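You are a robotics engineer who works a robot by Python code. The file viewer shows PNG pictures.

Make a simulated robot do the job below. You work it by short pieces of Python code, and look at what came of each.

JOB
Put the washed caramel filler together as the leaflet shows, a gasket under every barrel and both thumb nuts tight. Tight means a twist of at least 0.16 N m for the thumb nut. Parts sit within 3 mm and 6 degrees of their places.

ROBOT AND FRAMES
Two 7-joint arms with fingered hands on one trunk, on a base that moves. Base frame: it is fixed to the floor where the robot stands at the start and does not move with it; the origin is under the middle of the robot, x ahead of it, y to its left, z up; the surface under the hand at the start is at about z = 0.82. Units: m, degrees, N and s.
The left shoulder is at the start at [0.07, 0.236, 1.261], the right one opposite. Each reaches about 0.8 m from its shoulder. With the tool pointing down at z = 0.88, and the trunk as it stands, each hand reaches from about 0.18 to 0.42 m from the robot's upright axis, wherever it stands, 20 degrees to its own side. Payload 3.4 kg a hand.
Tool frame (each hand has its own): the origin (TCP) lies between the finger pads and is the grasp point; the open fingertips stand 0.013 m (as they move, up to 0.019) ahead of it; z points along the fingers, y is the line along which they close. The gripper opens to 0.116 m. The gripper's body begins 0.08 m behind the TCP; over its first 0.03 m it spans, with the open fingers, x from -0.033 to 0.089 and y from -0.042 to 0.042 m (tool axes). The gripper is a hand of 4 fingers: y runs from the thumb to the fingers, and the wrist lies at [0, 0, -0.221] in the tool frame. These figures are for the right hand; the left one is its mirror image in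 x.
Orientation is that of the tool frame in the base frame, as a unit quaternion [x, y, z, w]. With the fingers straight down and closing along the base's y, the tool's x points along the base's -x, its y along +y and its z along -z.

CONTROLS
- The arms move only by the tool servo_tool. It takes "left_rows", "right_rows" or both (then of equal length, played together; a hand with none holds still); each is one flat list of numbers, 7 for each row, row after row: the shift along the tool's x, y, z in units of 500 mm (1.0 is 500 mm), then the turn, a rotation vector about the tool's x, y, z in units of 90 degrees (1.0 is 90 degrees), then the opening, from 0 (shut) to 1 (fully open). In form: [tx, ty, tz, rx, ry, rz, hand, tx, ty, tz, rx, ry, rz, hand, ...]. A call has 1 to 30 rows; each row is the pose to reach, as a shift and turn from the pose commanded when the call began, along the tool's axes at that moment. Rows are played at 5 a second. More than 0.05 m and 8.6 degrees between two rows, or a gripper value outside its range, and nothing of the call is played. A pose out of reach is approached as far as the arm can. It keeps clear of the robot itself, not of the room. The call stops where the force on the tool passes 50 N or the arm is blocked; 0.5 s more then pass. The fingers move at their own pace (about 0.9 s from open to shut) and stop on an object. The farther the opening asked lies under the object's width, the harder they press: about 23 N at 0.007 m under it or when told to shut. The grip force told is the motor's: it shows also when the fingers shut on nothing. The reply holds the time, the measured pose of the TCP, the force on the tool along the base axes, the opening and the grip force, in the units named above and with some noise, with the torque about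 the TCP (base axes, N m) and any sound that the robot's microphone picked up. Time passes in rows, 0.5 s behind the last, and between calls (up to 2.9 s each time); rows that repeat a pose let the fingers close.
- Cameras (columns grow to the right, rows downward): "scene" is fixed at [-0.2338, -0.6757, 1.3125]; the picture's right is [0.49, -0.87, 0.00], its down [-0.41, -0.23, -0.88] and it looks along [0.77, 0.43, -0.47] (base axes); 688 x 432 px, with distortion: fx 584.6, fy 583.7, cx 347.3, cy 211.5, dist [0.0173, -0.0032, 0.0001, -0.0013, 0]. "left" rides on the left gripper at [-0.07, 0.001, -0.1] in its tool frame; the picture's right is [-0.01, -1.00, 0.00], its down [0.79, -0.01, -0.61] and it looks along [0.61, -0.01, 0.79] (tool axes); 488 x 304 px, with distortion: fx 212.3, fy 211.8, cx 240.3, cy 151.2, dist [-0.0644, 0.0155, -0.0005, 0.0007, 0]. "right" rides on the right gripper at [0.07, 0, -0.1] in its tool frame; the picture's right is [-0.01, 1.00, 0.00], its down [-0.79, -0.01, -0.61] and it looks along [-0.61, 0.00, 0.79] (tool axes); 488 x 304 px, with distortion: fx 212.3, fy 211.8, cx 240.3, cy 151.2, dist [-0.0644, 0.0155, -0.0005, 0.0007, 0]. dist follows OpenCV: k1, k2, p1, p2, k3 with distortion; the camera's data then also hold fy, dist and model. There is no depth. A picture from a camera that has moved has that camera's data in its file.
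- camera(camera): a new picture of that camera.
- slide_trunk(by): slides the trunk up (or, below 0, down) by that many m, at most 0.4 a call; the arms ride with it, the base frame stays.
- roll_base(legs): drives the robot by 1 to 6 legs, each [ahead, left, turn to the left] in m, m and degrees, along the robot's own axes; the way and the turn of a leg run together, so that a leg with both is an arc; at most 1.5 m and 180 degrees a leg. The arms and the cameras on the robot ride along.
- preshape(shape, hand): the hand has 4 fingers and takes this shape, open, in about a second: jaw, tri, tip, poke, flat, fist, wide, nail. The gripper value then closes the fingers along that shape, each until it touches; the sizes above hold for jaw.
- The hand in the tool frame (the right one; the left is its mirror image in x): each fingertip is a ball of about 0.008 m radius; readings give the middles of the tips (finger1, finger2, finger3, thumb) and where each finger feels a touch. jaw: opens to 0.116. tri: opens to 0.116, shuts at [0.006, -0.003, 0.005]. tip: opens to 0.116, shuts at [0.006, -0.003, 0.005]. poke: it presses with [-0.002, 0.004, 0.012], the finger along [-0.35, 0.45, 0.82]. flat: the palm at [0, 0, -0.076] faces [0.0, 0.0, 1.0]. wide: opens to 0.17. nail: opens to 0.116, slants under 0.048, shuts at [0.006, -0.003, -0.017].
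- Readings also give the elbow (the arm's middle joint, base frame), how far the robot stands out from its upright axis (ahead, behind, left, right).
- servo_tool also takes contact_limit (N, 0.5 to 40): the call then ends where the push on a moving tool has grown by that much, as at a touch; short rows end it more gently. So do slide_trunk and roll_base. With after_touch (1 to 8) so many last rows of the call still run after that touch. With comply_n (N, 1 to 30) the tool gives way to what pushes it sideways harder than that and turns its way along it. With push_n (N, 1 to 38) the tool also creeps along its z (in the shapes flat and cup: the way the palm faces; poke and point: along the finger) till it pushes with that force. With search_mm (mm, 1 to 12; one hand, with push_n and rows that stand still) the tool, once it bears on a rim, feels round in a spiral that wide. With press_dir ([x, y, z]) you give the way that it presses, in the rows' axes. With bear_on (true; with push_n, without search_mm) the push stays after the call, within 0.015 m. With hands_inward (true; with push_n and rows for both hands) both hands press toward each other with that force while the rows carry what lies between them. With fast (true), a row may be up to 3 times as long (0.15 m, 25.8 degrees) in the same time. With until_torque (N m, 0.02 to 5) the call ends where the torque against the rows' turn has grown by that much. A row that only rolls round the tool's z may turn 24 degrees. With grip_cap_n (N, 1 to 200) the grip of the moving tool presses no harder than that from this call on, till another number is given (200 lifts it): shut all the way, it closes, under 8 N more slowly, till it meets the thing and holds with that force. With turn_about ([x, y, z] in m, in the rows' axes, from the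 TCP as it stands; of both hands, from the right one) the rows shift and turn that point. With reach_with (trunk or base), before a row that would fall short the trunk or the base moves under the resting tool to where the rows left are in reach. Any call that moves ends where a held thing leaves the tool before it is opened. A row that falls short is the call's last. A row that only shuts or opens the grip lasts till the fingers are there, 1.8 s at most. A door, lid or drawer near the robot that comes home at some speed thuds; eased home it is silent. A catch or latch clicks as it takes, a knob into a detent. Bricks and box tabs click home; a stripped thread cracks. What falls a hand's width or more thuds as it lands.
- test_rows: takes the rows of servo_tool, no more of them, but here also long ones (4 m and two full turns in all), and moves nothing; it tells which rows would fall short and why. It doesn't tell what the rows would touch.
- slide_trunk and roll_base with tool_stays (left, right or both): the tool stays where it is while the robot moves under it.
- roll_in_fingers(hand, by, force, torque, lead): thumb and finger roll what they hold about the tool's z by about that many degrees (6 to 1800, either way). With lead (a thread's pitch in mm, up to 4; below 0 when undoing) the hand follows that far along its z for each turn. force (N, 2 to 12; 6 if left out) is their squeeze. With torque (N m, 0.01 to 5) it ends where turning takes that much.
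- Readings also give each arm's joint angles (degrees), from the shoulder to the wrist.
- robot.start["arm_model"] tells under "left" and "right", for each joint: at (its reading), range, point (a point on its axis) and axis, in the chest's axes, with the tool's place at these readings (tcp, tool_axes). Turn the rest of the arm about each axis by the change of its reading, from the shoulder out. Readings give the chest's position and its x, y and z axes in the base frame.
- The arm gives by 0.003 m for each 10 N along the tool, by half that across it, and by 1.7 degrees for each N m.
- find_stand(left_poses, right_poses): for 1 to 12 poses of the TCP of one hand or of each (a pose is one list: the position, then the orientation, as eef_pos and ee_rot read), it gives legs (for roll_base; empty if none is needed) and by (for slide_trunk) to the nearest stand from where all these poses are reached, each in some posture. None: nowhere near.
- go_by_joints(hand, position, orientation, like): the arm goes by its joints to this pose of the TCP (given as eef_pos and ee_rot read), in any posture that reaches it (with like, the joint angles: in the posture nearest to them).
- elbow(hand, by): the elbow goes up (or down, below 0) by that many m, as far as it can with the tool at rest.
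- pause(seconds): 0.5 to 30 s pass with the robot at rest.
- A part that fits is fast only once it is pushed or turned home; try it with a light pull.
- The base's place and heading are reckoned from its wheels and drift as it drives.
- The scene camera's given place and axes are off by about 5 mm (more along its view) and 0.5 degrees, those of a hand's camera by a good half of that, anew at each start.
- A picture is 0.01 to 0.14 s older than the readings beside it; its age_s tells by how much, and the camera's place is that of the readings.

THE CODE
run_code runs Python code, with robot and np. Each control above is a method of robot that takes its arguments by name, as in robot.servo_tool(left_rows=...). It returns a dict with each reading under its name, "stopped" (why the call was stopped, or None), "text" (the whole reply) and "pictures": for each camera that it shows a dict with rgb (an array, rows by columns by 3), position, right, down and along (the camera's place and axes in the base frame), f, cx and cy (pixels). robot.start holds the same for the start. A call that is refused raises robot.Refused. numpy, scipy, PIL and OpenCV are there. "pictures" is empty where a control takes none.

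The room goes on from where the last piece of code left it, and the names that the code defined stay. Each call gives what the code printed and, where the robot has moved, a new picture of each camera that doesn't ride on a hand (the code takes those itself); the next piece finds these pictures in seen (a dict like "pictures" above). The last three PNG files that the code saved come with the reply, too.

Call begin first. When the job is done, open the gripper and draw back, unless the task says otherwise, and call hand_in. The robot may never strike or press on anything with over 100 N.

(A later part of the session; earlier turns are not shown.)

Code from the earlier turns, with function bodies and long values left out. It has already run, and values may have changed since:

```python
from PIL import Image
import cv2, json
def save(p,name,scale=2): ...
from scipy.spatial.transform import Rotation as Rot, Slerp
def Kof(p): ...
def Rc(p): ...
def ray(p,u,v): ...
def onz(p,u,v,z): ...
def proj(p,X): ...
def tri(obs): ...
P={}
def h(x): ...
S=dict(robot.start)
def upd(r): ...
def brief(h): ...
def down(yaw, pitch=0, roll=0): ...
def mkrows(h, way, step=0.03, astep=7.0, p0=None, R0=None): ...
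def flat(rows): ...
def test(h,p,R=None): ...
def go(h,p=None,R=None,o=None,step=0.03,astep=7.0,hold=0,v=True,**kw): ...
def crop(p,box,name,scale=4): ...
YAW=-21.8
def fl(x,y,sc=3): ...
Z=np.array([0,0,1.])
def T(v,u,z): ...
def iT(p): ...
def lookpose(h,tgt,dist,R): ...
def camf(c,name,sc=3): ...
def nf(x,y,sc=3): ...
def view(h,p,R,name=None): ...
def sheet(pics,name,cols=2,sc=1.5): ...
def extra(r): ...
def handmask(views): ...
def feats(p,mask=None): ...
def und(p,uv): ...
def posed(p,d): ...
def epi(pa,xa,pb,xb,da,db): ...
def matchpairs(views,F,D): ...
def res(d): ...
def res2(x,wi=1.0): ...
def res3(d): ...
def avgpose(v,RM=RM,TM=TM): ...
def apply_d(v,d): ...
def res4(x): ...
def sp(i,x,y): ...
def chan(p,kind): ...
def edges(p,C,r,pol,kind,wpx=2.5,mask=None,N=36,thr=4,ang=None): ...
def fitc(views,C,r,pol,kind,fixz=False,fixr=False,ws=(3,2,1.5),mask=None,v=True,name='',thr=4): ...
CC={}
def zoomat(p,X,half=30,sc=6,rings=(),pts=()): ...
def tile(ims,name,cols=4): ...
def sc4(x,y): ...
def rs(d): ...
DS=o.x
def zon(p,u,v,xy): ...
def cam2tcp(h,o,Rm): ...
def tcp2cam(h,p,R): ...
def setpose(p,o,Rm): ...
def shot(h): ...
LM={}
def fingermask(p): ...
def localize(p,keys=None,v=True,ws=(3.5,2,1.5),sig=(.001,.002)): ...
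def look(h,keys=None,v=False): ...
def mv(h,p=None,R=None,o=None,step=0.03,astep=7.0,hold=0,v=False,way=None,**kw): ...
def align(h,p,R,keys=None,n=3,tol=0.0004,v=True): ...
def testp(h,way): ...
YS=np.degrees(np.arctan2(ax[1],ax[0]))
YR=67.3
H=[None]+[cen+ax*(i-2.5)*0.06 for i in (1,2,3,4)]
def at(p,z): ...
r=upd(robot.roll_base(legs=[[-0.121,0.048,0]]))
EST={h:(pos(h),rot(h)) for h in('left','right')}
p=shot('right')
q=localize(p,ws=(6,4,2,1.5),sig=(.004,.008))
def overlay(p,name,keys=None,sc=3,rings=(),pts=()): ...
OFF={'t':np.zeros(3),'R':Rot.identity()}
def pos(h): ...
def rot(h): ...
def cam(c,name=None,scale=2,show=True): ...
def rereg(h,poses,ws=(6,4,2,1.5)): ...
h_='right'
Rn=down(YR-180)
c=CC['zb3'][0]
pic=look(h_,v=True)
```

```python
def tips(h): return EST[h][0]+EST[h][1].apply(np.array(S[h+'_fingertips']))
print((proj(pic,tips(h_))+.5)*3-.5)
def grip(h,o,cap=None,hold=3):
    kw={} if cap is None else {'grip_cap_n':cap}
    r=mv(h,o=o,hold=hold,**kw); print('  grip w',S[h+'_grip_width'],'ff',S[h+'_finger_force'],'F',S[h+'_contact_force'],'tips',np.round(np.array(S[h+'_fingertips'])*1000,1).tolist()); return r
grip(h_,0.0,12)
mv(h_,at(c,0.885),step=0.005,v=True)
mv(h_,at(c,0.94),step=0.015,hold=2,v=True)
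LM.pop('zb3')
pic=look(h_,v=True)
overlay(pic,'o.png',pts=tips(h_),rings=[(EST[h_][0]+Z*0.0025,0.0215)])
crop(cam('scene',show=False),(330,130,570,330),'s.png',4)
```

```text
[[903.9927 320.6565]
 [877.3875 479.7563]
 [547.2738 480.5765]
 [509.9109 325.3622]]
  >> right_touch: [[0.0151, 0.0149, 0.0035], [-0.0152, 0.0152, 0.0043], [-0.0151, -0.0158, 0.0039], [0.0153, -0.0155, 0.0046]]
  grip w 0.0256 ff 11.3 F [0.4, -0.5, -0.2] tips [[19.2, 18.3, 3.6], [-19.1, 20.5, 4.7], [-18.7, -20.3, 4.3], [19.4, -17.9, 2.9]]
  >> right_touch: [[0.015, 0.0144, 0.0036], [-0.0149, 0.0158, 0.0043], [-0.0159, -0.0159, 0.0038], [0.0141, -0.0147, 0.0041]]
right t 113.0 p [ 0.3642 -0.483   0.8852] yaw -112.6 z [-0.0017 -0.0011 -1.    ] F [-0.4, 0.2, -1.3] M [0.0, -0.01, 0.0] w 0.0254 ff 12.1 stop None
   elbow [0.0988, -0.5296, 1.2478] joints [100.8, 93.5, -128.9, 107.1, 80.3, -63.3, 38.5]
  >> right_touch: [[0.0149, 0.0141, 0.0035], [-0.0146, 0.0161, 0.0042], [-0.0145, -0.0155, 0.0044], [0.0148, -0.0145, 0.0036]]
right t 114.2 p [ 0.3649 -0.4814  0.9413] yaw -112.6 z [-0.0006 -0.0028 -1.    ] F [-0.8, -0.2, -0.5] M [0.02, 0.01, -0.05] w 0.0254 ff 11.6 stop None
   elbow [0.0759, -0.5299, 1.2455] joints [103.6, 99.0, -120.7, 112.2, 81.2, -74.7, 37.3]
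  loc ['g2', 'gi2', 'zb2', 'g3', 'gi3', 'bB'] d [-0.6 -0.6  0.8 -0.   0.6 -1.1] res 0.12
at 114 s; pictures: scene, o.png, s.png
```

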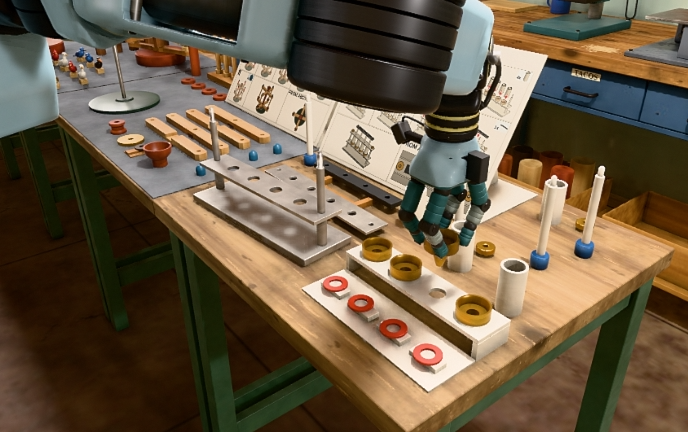

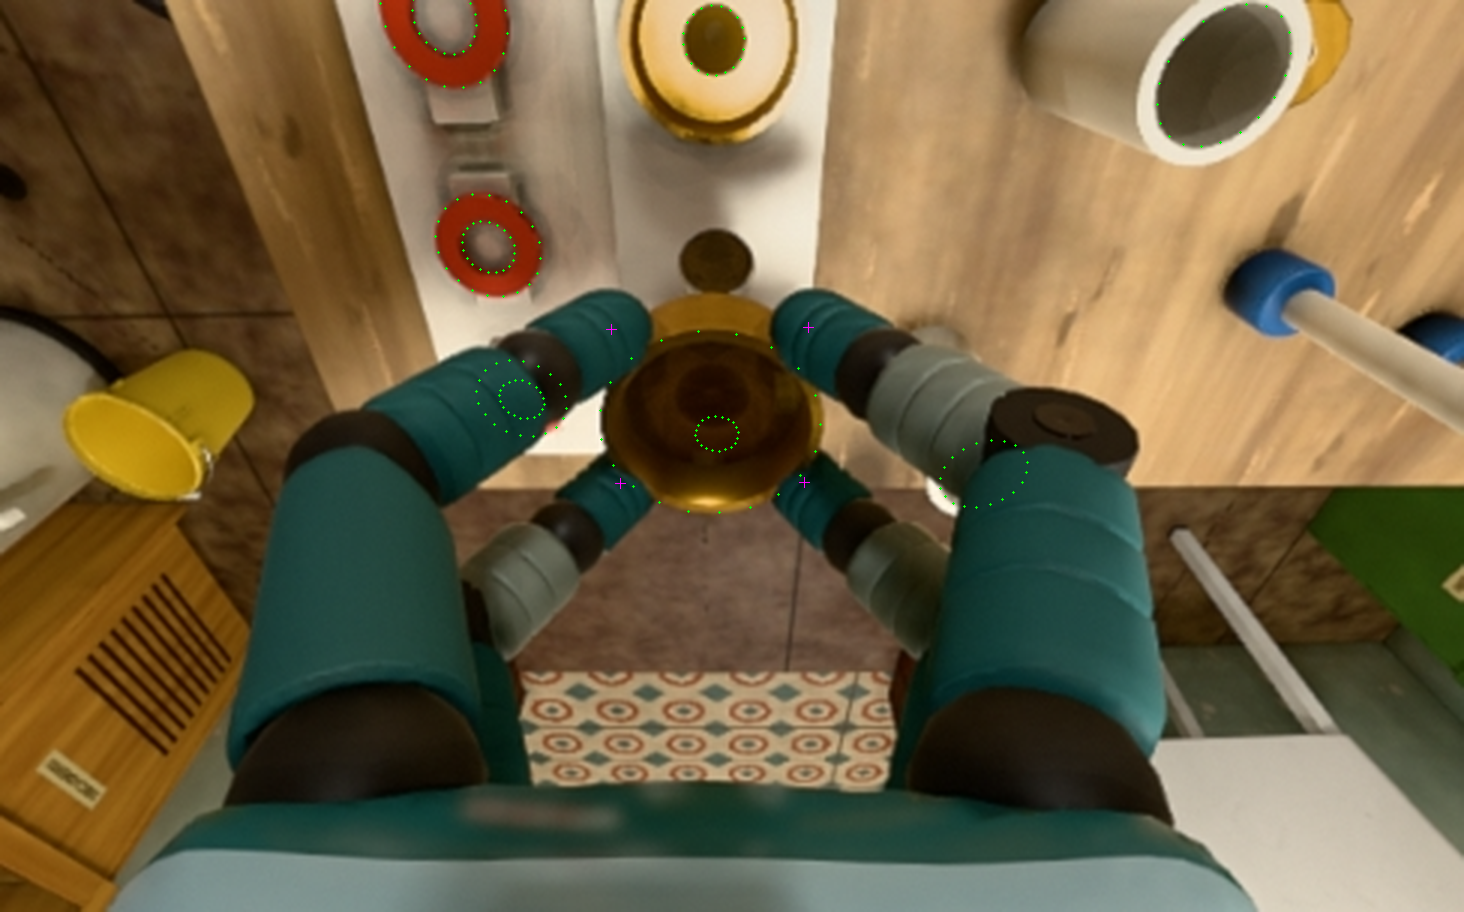

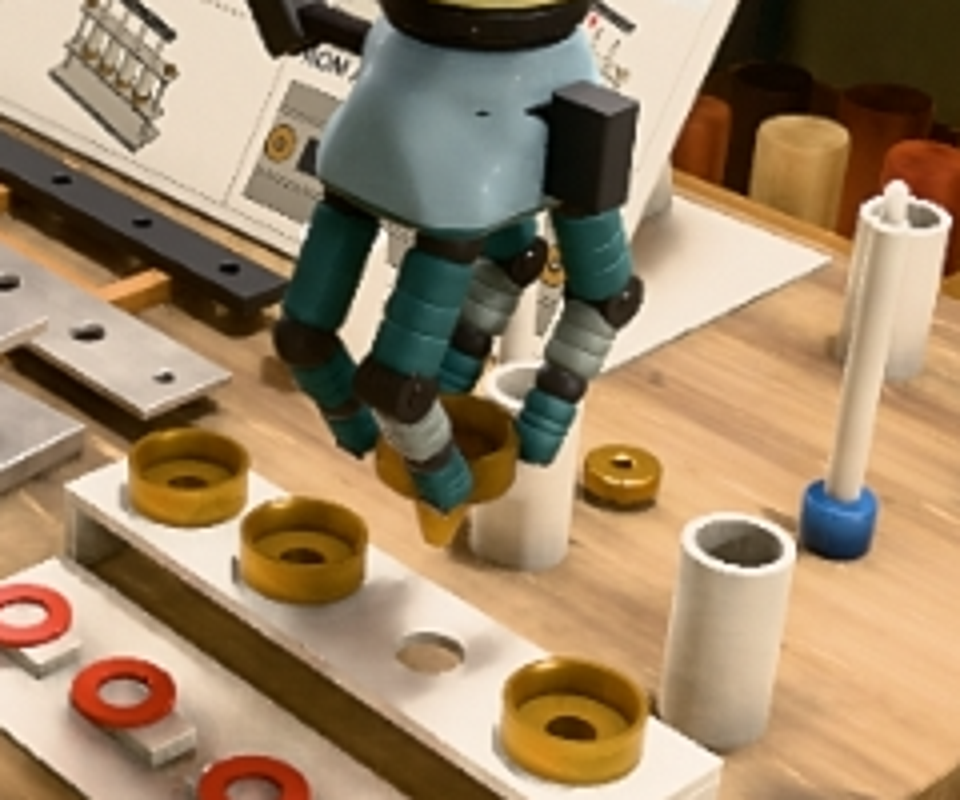

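```python
def touchc(h):
    t=np.array(S.get(h+'_touch',[]))
    return t
Rs=down(YS-180)
mv(h_,way=[(at(c,1.055),Rn,None),(at(H[1],1.055),Rs,None),(at(H[1],0.95),Rs,None)],step=0.025,hold=1,v=True)
pic=align(h_,at(H[1],0.95),Rs)
overlay(pic,'o.png',pts=tips(h_),rings=[(EST[h_][0]+Z*0.0025,0.0215)])
crop(cam('scene',show=False),(190,80,430,280),'s.png',4)
```

```text
>> right_touch: [[0.0152, 0.0149, 0.0041], [-0.0148, 0.0158, 0.0039], [-0.0154, -0.0157, 0.0033], [0.0151, -0.0155, 0.0039]]
right t 119.2 p [ 0.4398 -0.2214  0.9501] yaw -106.9 z [-0.0012  0.0016 -1.    ] F [-0.4, 0.2, -1.1] M [0.01, 0.02, -0.02] w 0.0246 ff 12.3 stop None
   elbow [0.2739, -0.4589, 1.2612] joints [93.5, 54.1, -109.9, 114.2, 84.7, -73.6, 77.3]
  align err mm [-0.85  0.11 -0.51] deg 0.22
  >> right_touch: [[0.0158, 0.0148, 0.0042], [-0.0147, 0.0162, 0.0039], [-0.0159, -0.0161, 0.0041], [0.0146, -0.0149, 0.0038]]
  align err mm [0.33 0.09 0.5 ] deg 0.17
at 120 s; pictures: scene, o.png, s.png
```

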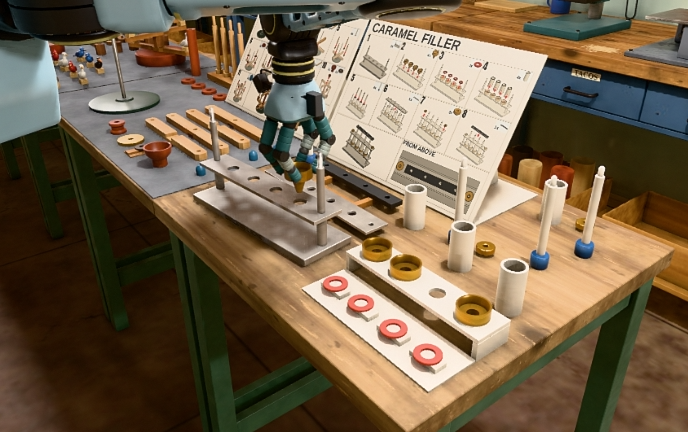

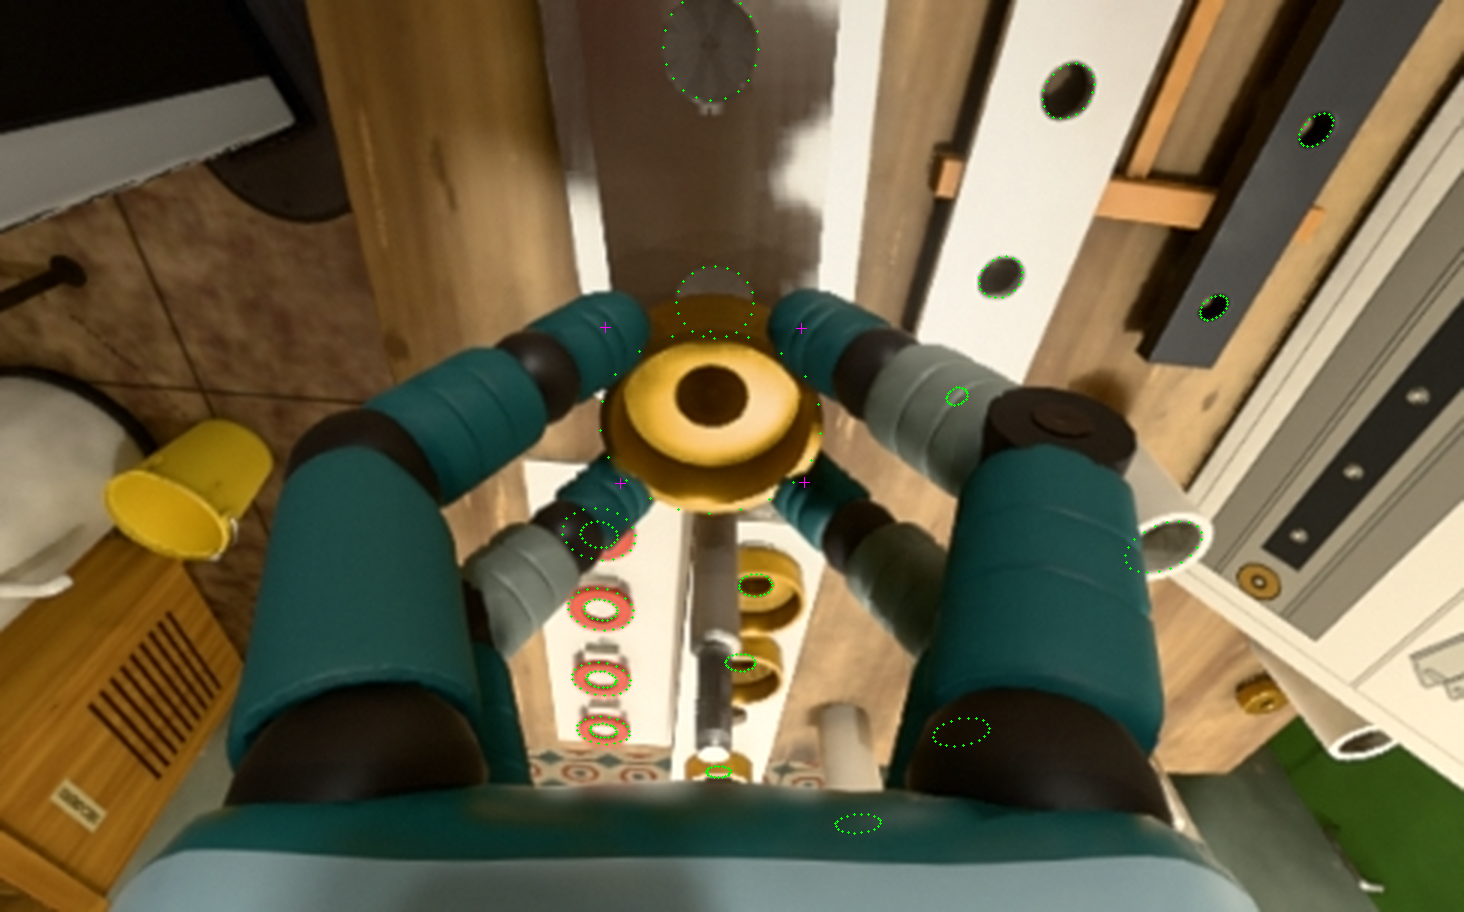

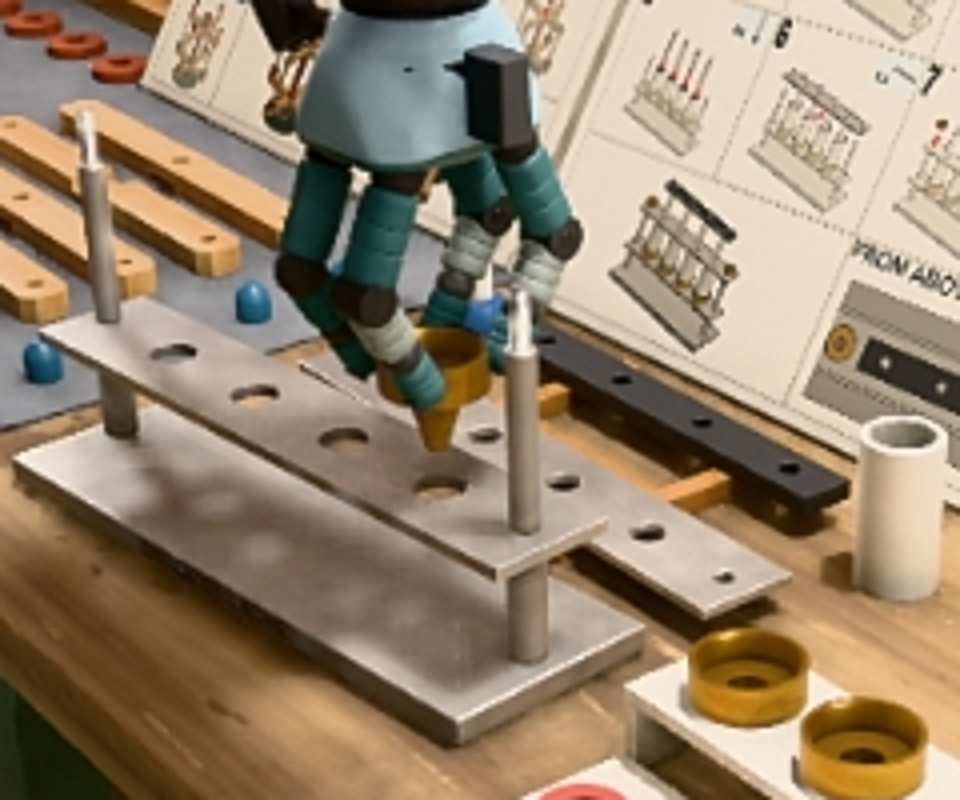

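```python
def extra(r):
    ls=[l for l in r['text'].split('\n') if not any(l.startswith(k) for k in ('t:','left_eef','left_ee_','left_contact','left_moment','left_grip','left_finger_f','left_shape','left_fingertips','left_joint','left_elbow','right_eef','right_ee_','right_contact','right_moment','right_grip','right_finger_f','right_shape','right_fingertips','right_joint','right_elbow','trunk travel','robot x','stands out','chest ','at ','left_mean','right_mean','right joints allow','left joints allow','right_touch','left_touch'))]
    if ls: print('  >>',' | '.join(ls))
def upd(r):
    for k in ('left_touch','right_touch','left_mean force','right_mean force'): S.pop(k,None)
    for k,v in r.items():
        if k!='pictures': S[k]=v
    return r
mv(h_,at(H[1],0.915),Rs,step=0.005,contact_limit=4,v=True)
if not S['stopped']: mv(h_,at(H[1],0.902),Rs,step=0.0015,contact_limit=3,v=True)
print(S.get('right_touch'))
pic=look(h_,v=True);print(EST[h_][0]-H[1])
overlay(pic,'o.png')
crop(cam('scene',show=False),(190,80,430,280),'s.png',4)
```

```text
right t 123.2 p [ 0.439  -0.2235  0.9139] yaw -106.6 z [ 0.0032  0.0024 -1.    ] F [0.3, 0.9, -0.3] M [0.01, 0.0, 0.0] w 0.0246 ff 12.1 stop None
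   elbow [0.2805, -0.4566, 1.2497] joints [89.8, 52.6, -112.4, 111.9, 80.9, -69.0, 77.5]
  >> stopped in row 9 (right hand): the force on the tool changed by as much as was asked; the commanded pose now lies on the row's line, as far along as the tool got
right t 125.6 p [ 0.4391 -0.2214  0.9053] yaw -106.6 z [ 0.0032  0.0024 -1.    ] F [-0.6, 0.4, -0.8] M [0.04, 0.0, -0.01] w 0.0245 ff 11.9 stop stopped in row 9 (right hand): the force on the tool changed by as much as was asked; the commanded pose now lies on the row's line, as far along as the tool got
   elbow [0.2806, -0.4557, 1.2451] joints [88.6, 52.0, -112.6, 111.0, 80.1, -68.1, 77.5]
[[0.0151, 0.015, 0.0044], [-0.0152, 0.0165, 0.0041], [-0.0149, -0.0163, 0.0041], [0.0144, -0.0154, 0.0035]]
  loc ['h1', 'g1', 'gi1', 'zb1', 'pb0', 'h2', 'g2', 'gi2', 'pb1', 'g3', 'gi3', 'bA', 'tp1', 'tp2'] d [-0.3 -0.4  0.7 -1.5  0.8 -2.6] res 0.37
[ 0.0002 -0.0008  0.0145]
at 126 s; pictures: scene, o.png, s.png
```

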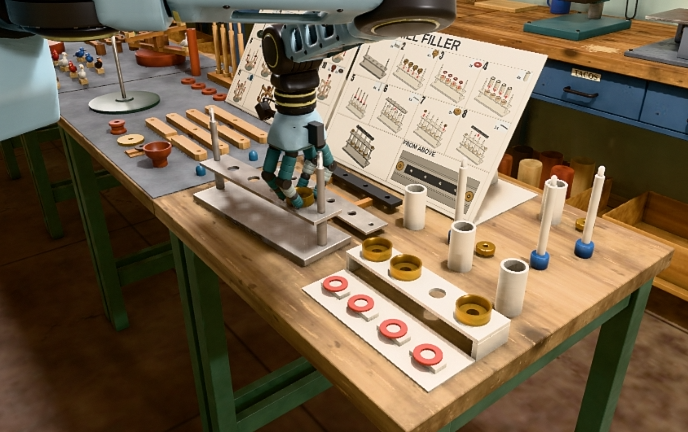

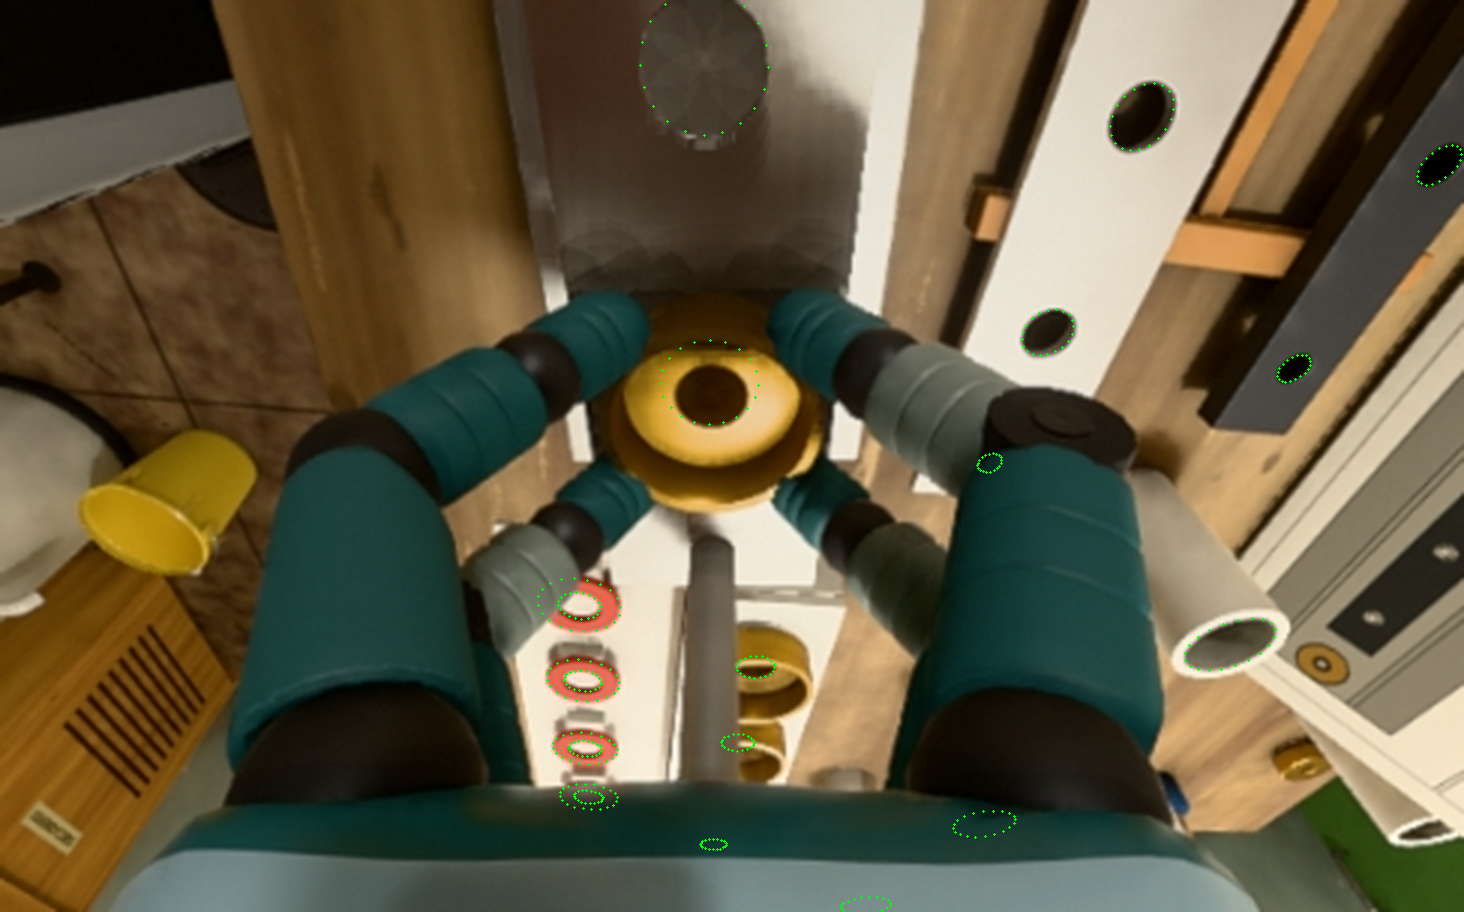

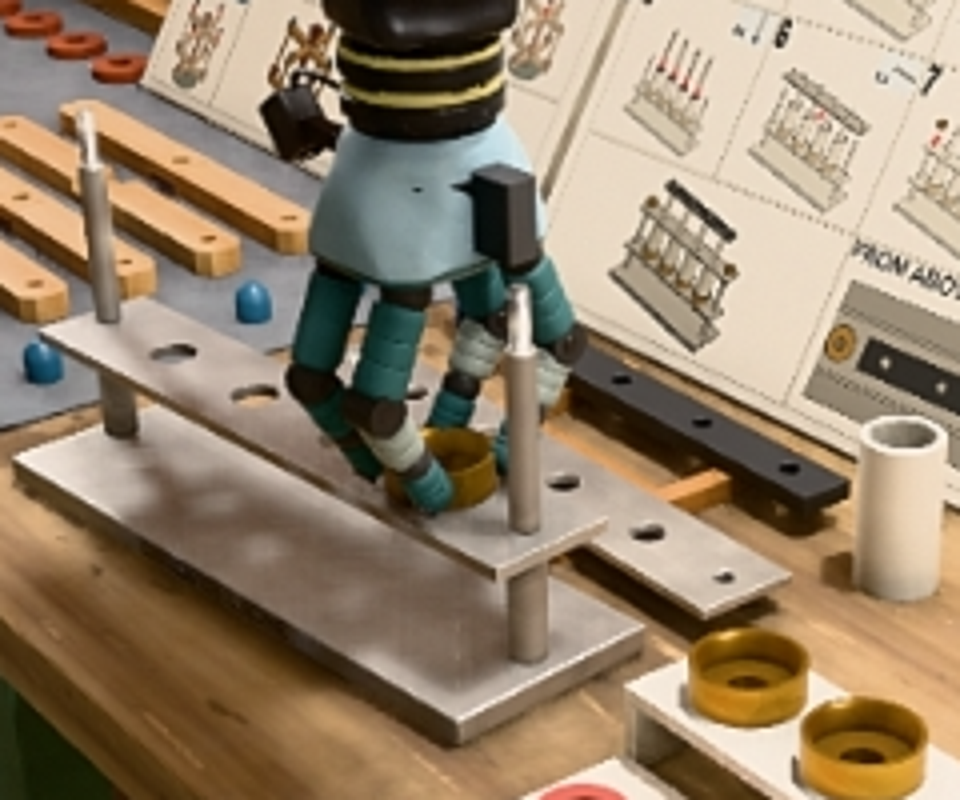

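```python
def release(h,o,up,R=None,step=0.015):
    mv(h,o=o,hold=2)
    p,R0=EST[h]; mv(h,at(p,up),R0 if R is None else R,step=step)
release(h_,0.45,1.055)
LM.pop('h1'); LM['nb1']=(at(H[1],0.896),0.0076,1,'gray')
def nozzle(k,i,flip):
    Rn=down(YR-flip);Rs=down(YS-flip);c=CC[k][0]
    mv(h_,way=[(at(c,1.055),Rn,0.5),(at(c,0.92),Rn,None)],hold=1,astep=8)
    align(h_,at(c,0.92),Rn,v=False)
    mv(h_,at(c,0.8715),Rn,step=0.01,contact_limit=4)
    assert not S['stopped']
    grip(h_,0.0,12); assert 0.02<S[h_+'_grip_width']<0.03
    LM.pop(k)
    mv(h_,at(c,0.885),step=0.005)
    mv(h_,way=[(at(c,1.055),Rn,None),(at(H[i],1.055),Rs,None),(at(H[i],0.95),Rs,None)],step=0.025,hold=1)
    assert not S['stopped']; print(S.get('right_touch'))
    pic=align(h_,at(H[i],0.95),Rs)
    LM.pop('h%d'%i)
    mv(h_,at(H[i],0.915),Rs,step=0.005,contact_limit=4); assert not S['stopped']
    mv(h_,at(H[i],0.902),Rs,step=0.0015,contact_limit=3)
    pic=look(h_);d=EST[h_][0]-H[i];print('seated',d); assert d[2]<0.017
    release(h_,0.45,1.055)
    LM['nb%d'%i]=(at(H[i],0.896),0.0076,1,'gray')
nozzle('zb4',2,180)
pic=look(h_,v=True);overlay(pic,'o.png')
```

```text
grip w 0.0249 ff 8.5 F [-0.8, 0.9, 0.7] tips [[18.3, 20.1, 3.7], [-19.2, 20.1, 3.9], [-18.7, -19.4, 5.4], [18.7, -19.0, 4.7]]
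[[0.0153, 0.0147, 0.0039], [-0.0149, 0.0161, 0.0041], [-0.015, -0.0163, 0.0042], [0.0151, -0.0154, 0.0038]]
  align err mm [ 0.13  0.54 -1.09] deg 0.25
  align err mm [0.28 0.16 0.53] deg 0.61
  align err mm [-0.18  0.    0.13] deg 0.20
  >> stopped in row 8 (right hand): the force on the tool changed by as much as was asked; the commanded pose now lies on the row's line, as far along as the tool got
seated [-0.0008  0.0007  0.0161]
  loc ['g1', 'gi1', 'zb1', 'pb0', 'g2', 'gi2', 'zb2', 'pb1', 'h3', 'g3', 'gi3', 'pb2', 'g4', 'gi4', 'bB', 'bC', 'tp2', 'tp3', 'nb1', 'nb2'] d [-0.4 -0.6  0.6 -0.2  0.5 -1.1] res 0.22
at 158 s; pictures: scene, o.png
```

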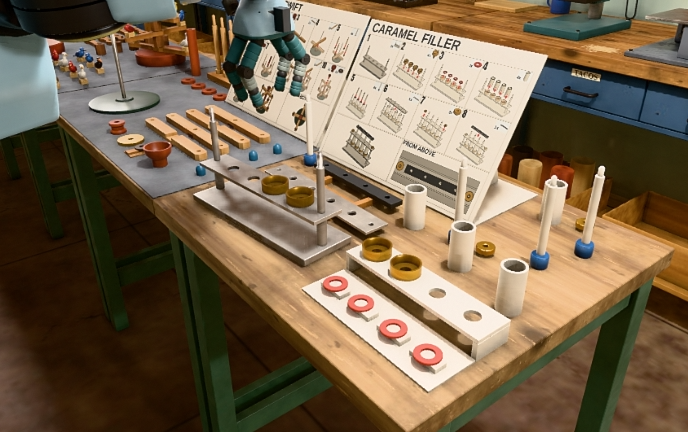

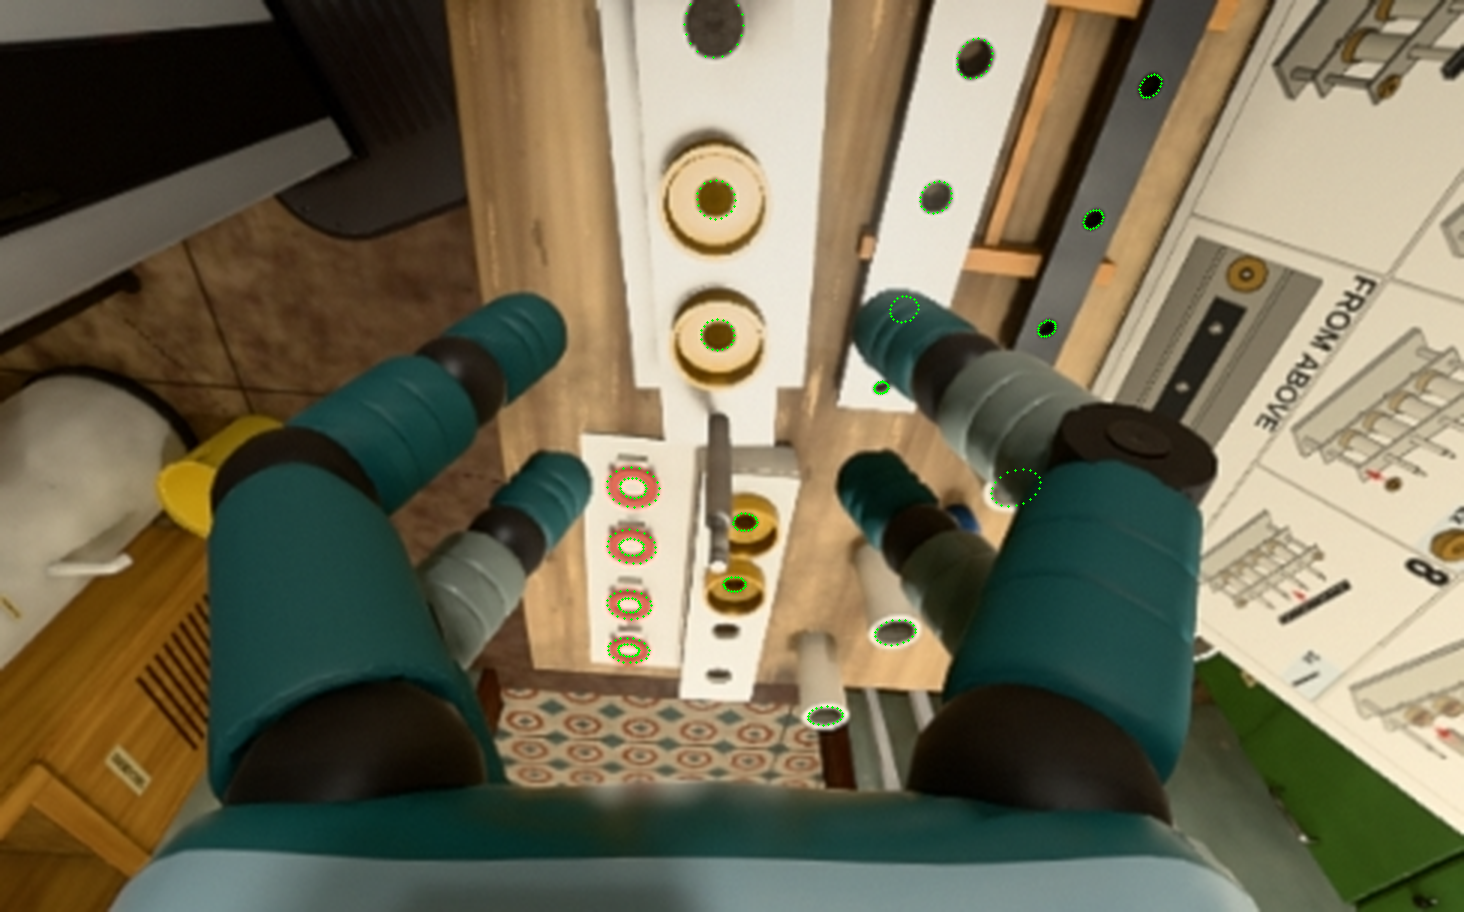

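```python
mv(h_,way=[(at(H[1],1.07),down(-20),None),(at(CC['zb2'][0],1.06),down(YR),None)],astep=8,v=True)
nozzle('zb2',3,0)
nozzle('zb1',4,0)
pic=look(h_,v=True);overlay(pic,'o.png')
```

```text
right t 163.0 p [ 0.3847 -0.4254  1.0616] yaw 66.9 z [ 0.0006  0.0028 -1.    ] F [0.6, 0.1, 0.7] M [-0.03, 0.0, 0.0] w 0.0531 ff 0.0 stop None
   elbow [0.0995, -0.5283, 1.2604] joints [96.7, 93.9, -92.6, 119.1, 91.7, -93.6, -131.7]
  grip w 0.028 ff 12.2 F [0.2, -0.8, 0.8] tips [[18.9, 19.5, 3.6], [-18.4, 19.4, 3.9], [-19.5, -19.1, 3.4], [19.1, -18.0, 3.3]]
[[0.0149, 0.0148, 0.0045], [-0.0146, 0.0144, 0.0043], [-0.0152, -0.0161, 0.0052], [0.0149, -0.0157, 0.0041]]
  align err mm [0.65 0.75 0.15] deg 0.22
  align err mm [-0.26 -0.16 -0.31] deg 0.23
  >> stopped in row 9 (right hand): the force on the tool changed by as much as was asked; the commanded pose now lies on the row's line, as far along as the tool got
seated [ 0.0008 -0.0005  0.0161]
  grip w 0.0243 ff 10.0 F [1.1, -0.4, 0.1] tips [[18.8, 20.0, 4.6], [-19.6, 21.8, 3.6], [-18.4, -20.0, 4.6], [19.0, -16.7, 3.8]]
[[0.0142, 0.0158, 0.0038], [-0.0148, 0.0183, 0.004], [-0.015, -0.0151, 0.0043], [0.0154, -0.013, 0.0042]]
  align err mm [-0.19  0.36  0.36] deg 0.29
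  align err mm [ 0.26  0.14 -0.07] deg 0.36
  >> stopped in row 9 (right hand): the force on the tool changed by as much as was asked; the commanded pose now lies on the row's line, as far along as the tool got
seated [-0.0007 -0.0007  0.0145]
  loc ['pb3', 'tp4', 'tp5', 'nb3', 'nb4'] d [ 0.5  0.3  0.3 -0.5  1.   1.1] res 0.20
at 217 s; pictures: scene, o.png
```

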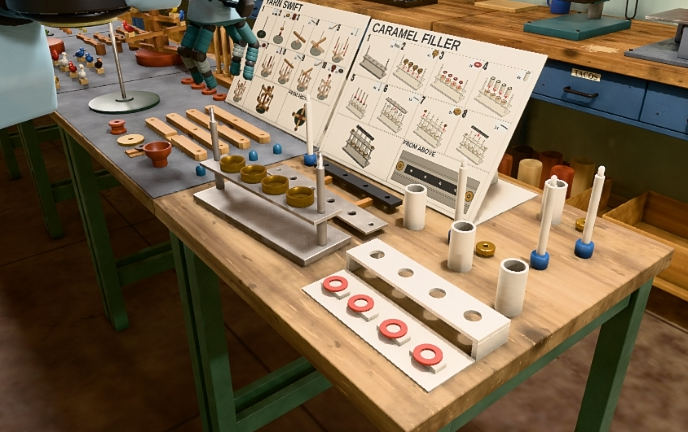

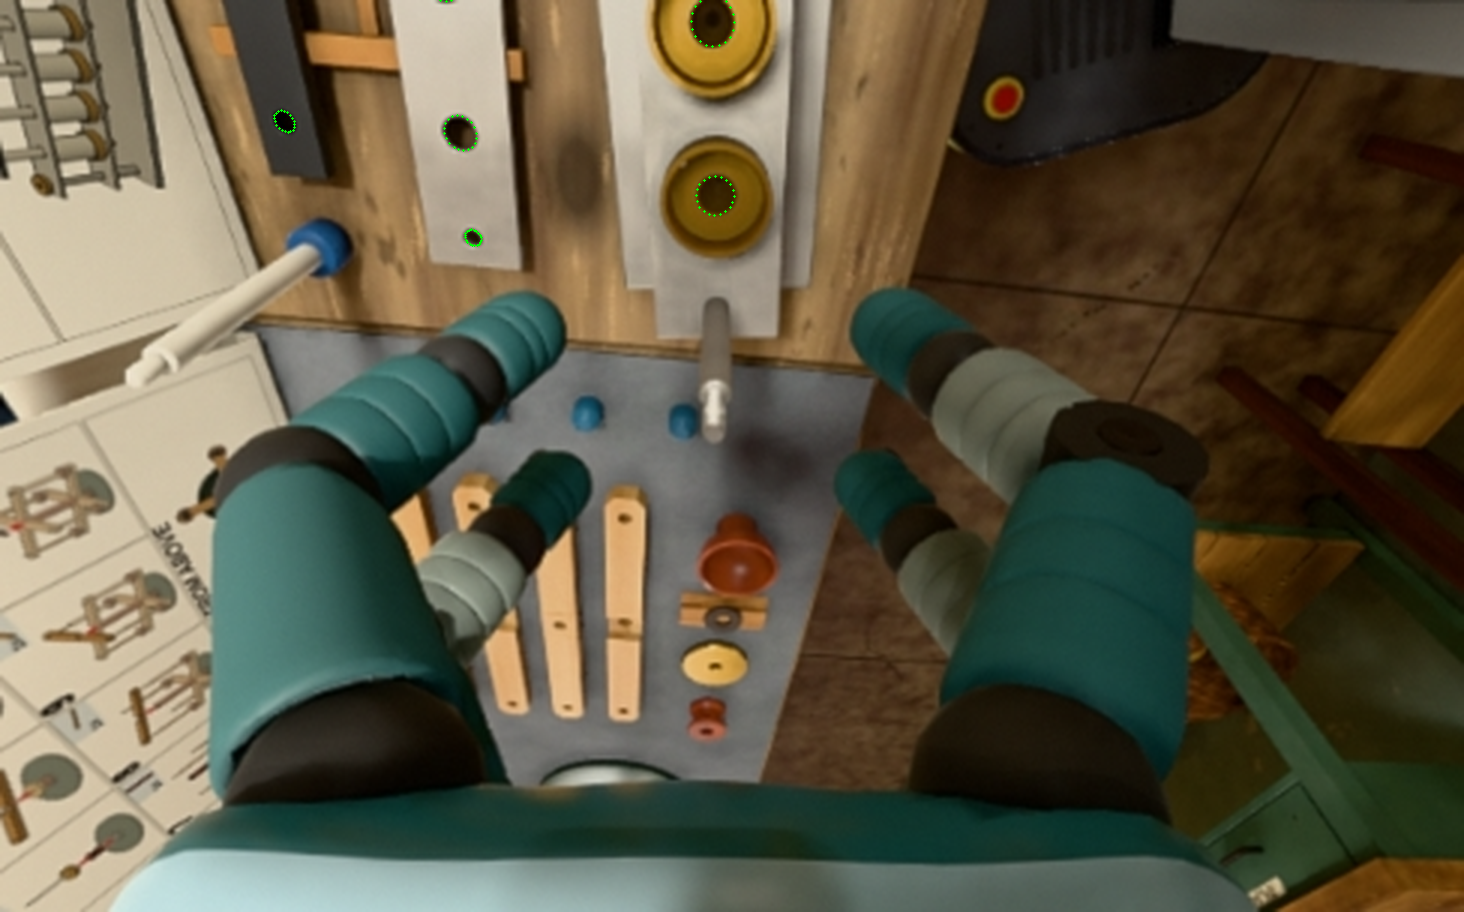

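```python
o_,R_=tcp2cam('right',np.zeros(3),Rot.identity()); pt=setpose(pic,o_,R_)
def onx(u,v,x=0.019):
    o,d=ray(pt,*nf(u,v)); return np.round((o+d*(x-o[0])/d[0])*1000,1)
print('closed',[onx(*a) for a in [(610,328),(535,370),(530,332),(480,350),(345,450),(290,460),(1135,440)]])
print('0.45',[onx(*a) for a in [(525,330),(460,375),(400,357),(280,475),(215,490),(1210,455)]])
for i in (1,2,3,4): LM.pop('nb%d'%i)
VS=[]
for p_,R_ in [(at(H[3],1.05),down(YS,-15)),(at(H[1],1.05),down(YS,-10)),(T(0.5,0.0,1.05),down(YAW+20,-25)),(T(0.5,-0.15,1.05),down(YAW+45,-25))]:
    mv(h_,p_,R_,o=0.9,hold=1); VS.append(look(h_,v=True))
NB={}
for i in (1,2,3,4):
    NB[i]=fitc(VS,at(H[i],0.896),0.0076,1,'gray',name='nb%d'%i,thr=3)[0]; print('   off',(NB[i]-H[i])*1000)
    fitc(VS,at(NB[i],0.909),0.0215,1,'blue',name='  rim',fixz=True,ws=(1.5,1.2))
overlay(VS[-1],'o.png',rings=[(at(NB[i],0.909),r) for i in (1,2,3,4) for r in (0.019,0.0215)],pts=[T(0.493,u,0.856) for u in (-0.17,-0.25,-0.35)])
```

```text
closed [array([ 19. , -18.3,   4.1]), array([ 19. , -28.7, -11.4]), array([ 19. , -33.1,   2.8]), array([ 19. , -40.4,  -4.1]), array([ 19. , -50.8, -33.6]), array([ 19. , -57.8, -35.9]), array([ 19. ,  61.6, -32. ])]
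0.45 [array([ 19. , -34.2,   3.7]), array([ 19. , -41. , -12.8]), array([ 19. , -54.1,  -6.3]), array([ 19. , -57.3, -39.2]), array([ 19. , -64.7, -42.4]), array([ 19. ,  70.6, -35.6])]
  loc ['pb1', 'pb2', 'tp2', 'tp3', 'tp4', 'tp5'] d [ 0.4  0.3  0.  -0.7  0.6 -0.1] res 0.10
  loc ['pb0', 'bA', 'tp0', 'tp1', 'tp2', 'tp3', 'tp4', 'tp5'] d [ 0.1  0.6 -0.6 -0.8  0.2 -1. ] res 0.11
  loc ['g1', 'gi1', 'pb0', 'g2', 'gi2', 'pb1', 'g3', 'gi3', 'pb2', 'g4', 'pb3', 'bB', 'tp0', 'tp1', 'tp2', 'tp3', 'tp4', 'tp5'] d [-0.1 -0.4  0.7  0.1  0.5 -0.4] res 0.11
  loc ['g1', 'gi1', 'pb0', 'g2', 'gi2', 'pb1', 'g3', 'gi3', 'bA', 'bC', 'tp0', 'tp1', 'tp2', 'tp3'] d [-0.2 -0.7 -0.1  0.2  0.7 -0.9] res 0.10
nb1 vuz [ 0.4905 -0.0431  0.8955] d 0.0152 views 2 n 72 res 0.10
   off [ 0.0826 -0.5542  3.6928]
  rim vuz [ 0.4906 -0.0425  0.909 ] d 0.0401 views 3 n 84 res 0.33
nb2 vuz [0.4839 0.0179 0.8953] d 0.0155 views 3 n 108 res 0.12
   off [-0.4926  1.0779  3.5399]
  rim vuz [0.4836 0.0177 0.909 ] d 0.0408 views 3 n 86 res 0.46
nb3 vuz [0.4796 0.0772 0.8957] d 0.0155 views 3 n 106 res 0.10
   off [0.3159 0.1972 3.9509]
  rim vuz [0.4796 0.075  0.909 ] d 0.0420 views 3 n 67 res 0.33
nb4 vuz [0.473  0.1366 0.8953] d 0.0158 views 2 n 72 res 0.12
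   off [-0.8512  0.2955  3.5368]
  rim vuz [0.4727 0.1369 0.909 ] d 0.0411 views 4 n 84 res 0.30
at 225 s; pictures: scene, o.png
```

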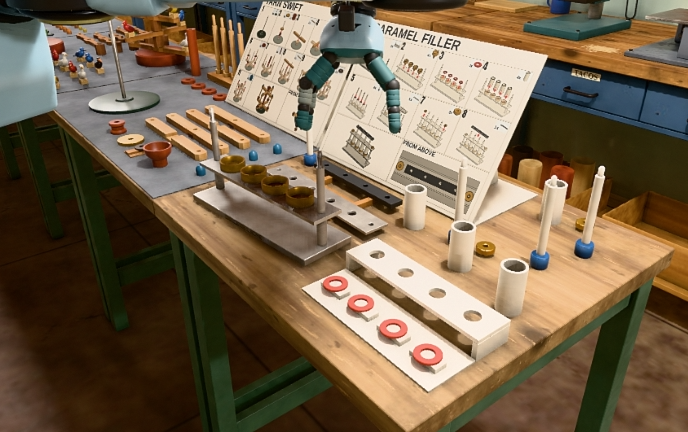

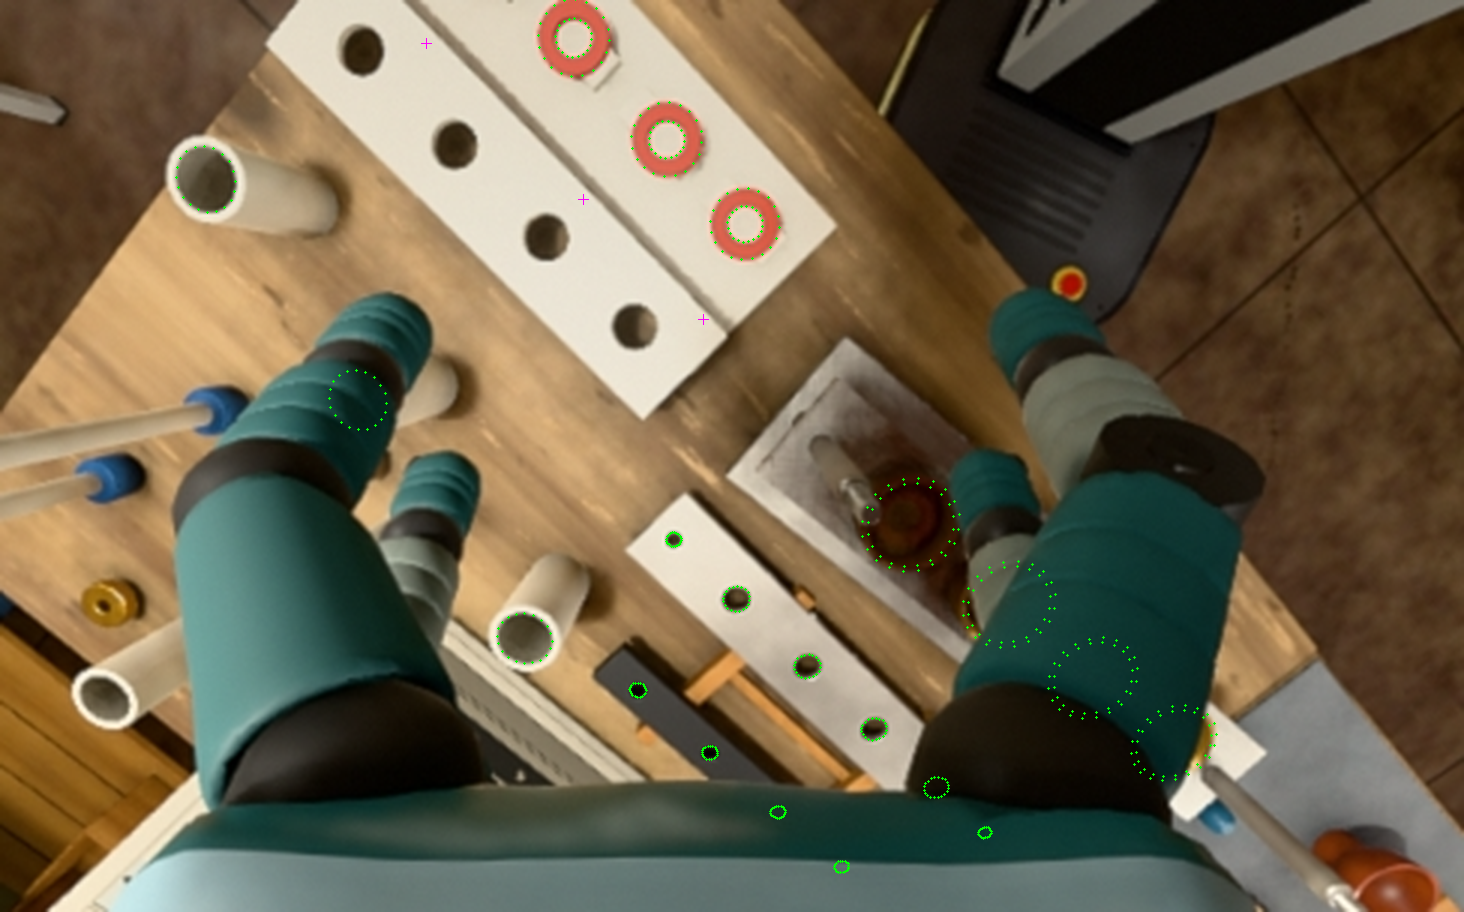

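```python
for i in (1,2,3,4): LM['nb%d'%i]=(NB[i],0.0077,1,'gray')
for i in (1,2,3,4):
    CC['rk%d'%i]=fitc(VS,at(CC['zb%d'%i][0],0.8565),0.0105,1,'gray',name='rk%d'%i,fixz=(len(VS)<2))
Rg=down(YR-90)
c=(CC['zb2'][0]+CC['zb3'][0])/2
mv(h_,way=[(at(c,1.04),Rg,0.25),(at(c,0.885),Rg,None)],hold=1)
pic=look(h_,v=True)
mv(h_,at(c,0.864),Rg,step=0.0015,contact_limit=2,v=True)
print(S.get('right_touch'),S['right_fingertips'])
pic=look(h_,v=True);print(EST[h_][0],tips(h_))
for i in (2,3): fitc([pic],at(CC['zb%d'%i][0],0.8565),CC['rk2'][1],1,'gray',name='rk%d'%i,fixr=True)
overlay(pic,'o.png')
mv(h_,at(c,0.90),Rg)
```

```text
rk1 vuz [ 0.5193 -0.1915  0.8554] d 0.0217 views 2 n 68 res 0.09
rk2 vuz [ 0.5184 -0.251   0.8557] d 0.0214 views 2 n 65 res 0.13
rk3 vuz [ 0.5173 -0.3103  0.8569] d 0.0216 views 2 n 72 res 0.19
rk4 vuz [ 0.5164 -0.3699  0.8564] d 0.0210 views 2 n 49 res 0.17
  loc ['pb0', 'pb1', 'bA', 'bB', 'tp0', 'tp1'] d [-0.   0.3  0.3 -3.3 -1.  -2. ] res 0.27
  >> stopped in row 13 (right hand): the force on the tool changed by as much as was asked; the commanded pose now lies on the row's line, as far along as the tool got
right t 231.8 p [ 0.3752 -0.4514  0.869 ] yaw -22.8 z [-0.0039  0.0008 -1.    ] F [-0.3, 0.7, -0.1] M [0.0, 0.01, 0.0] w 0.0279 ff 0.1 stop stopped in row 13 (right hand): the force on the tool changed by as much as was asked; the commanded pose now lies on the row's line, as far along as the tool got
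   elbow [0.1332, -0.5266, 1.2508] joints [69.3, 86.4, -102.3, 106.0, 78.5, -58.9, -44.4]
None [[0.0191, 0.0219, 0.0051], [-0.0191, 0.0221, 0.0057], [-0.0192, -0.0232, 0.0049], [0.0187, -0.0224, 0.005]]
  loc ['pb0', 'bA', 'tp0', 'tp1'] d [-0.7 -0.1  0.3 -2.7 -0.2 -1. ] res 0.23
[ 0.3755 -0.4521  0.8686] [[ 0.3664 -0.4245  0.8635]
 [ 0.4017 -0.4391  0.8629]
 [ 0.3842 -0.4809  0.8638]
 [ 0.3496 -0.4655  0.8637]]
rk2 vuz [ 0.5189 -0.2509  0.8556] d 0.0214 views 1 n 12 res 0.26
rk3 vuz [ 0.5157 -0.3119  0.8562] d 0.0214 views 1 n 14 res 0.11
at 233 s; pictures: scene, o.png
```

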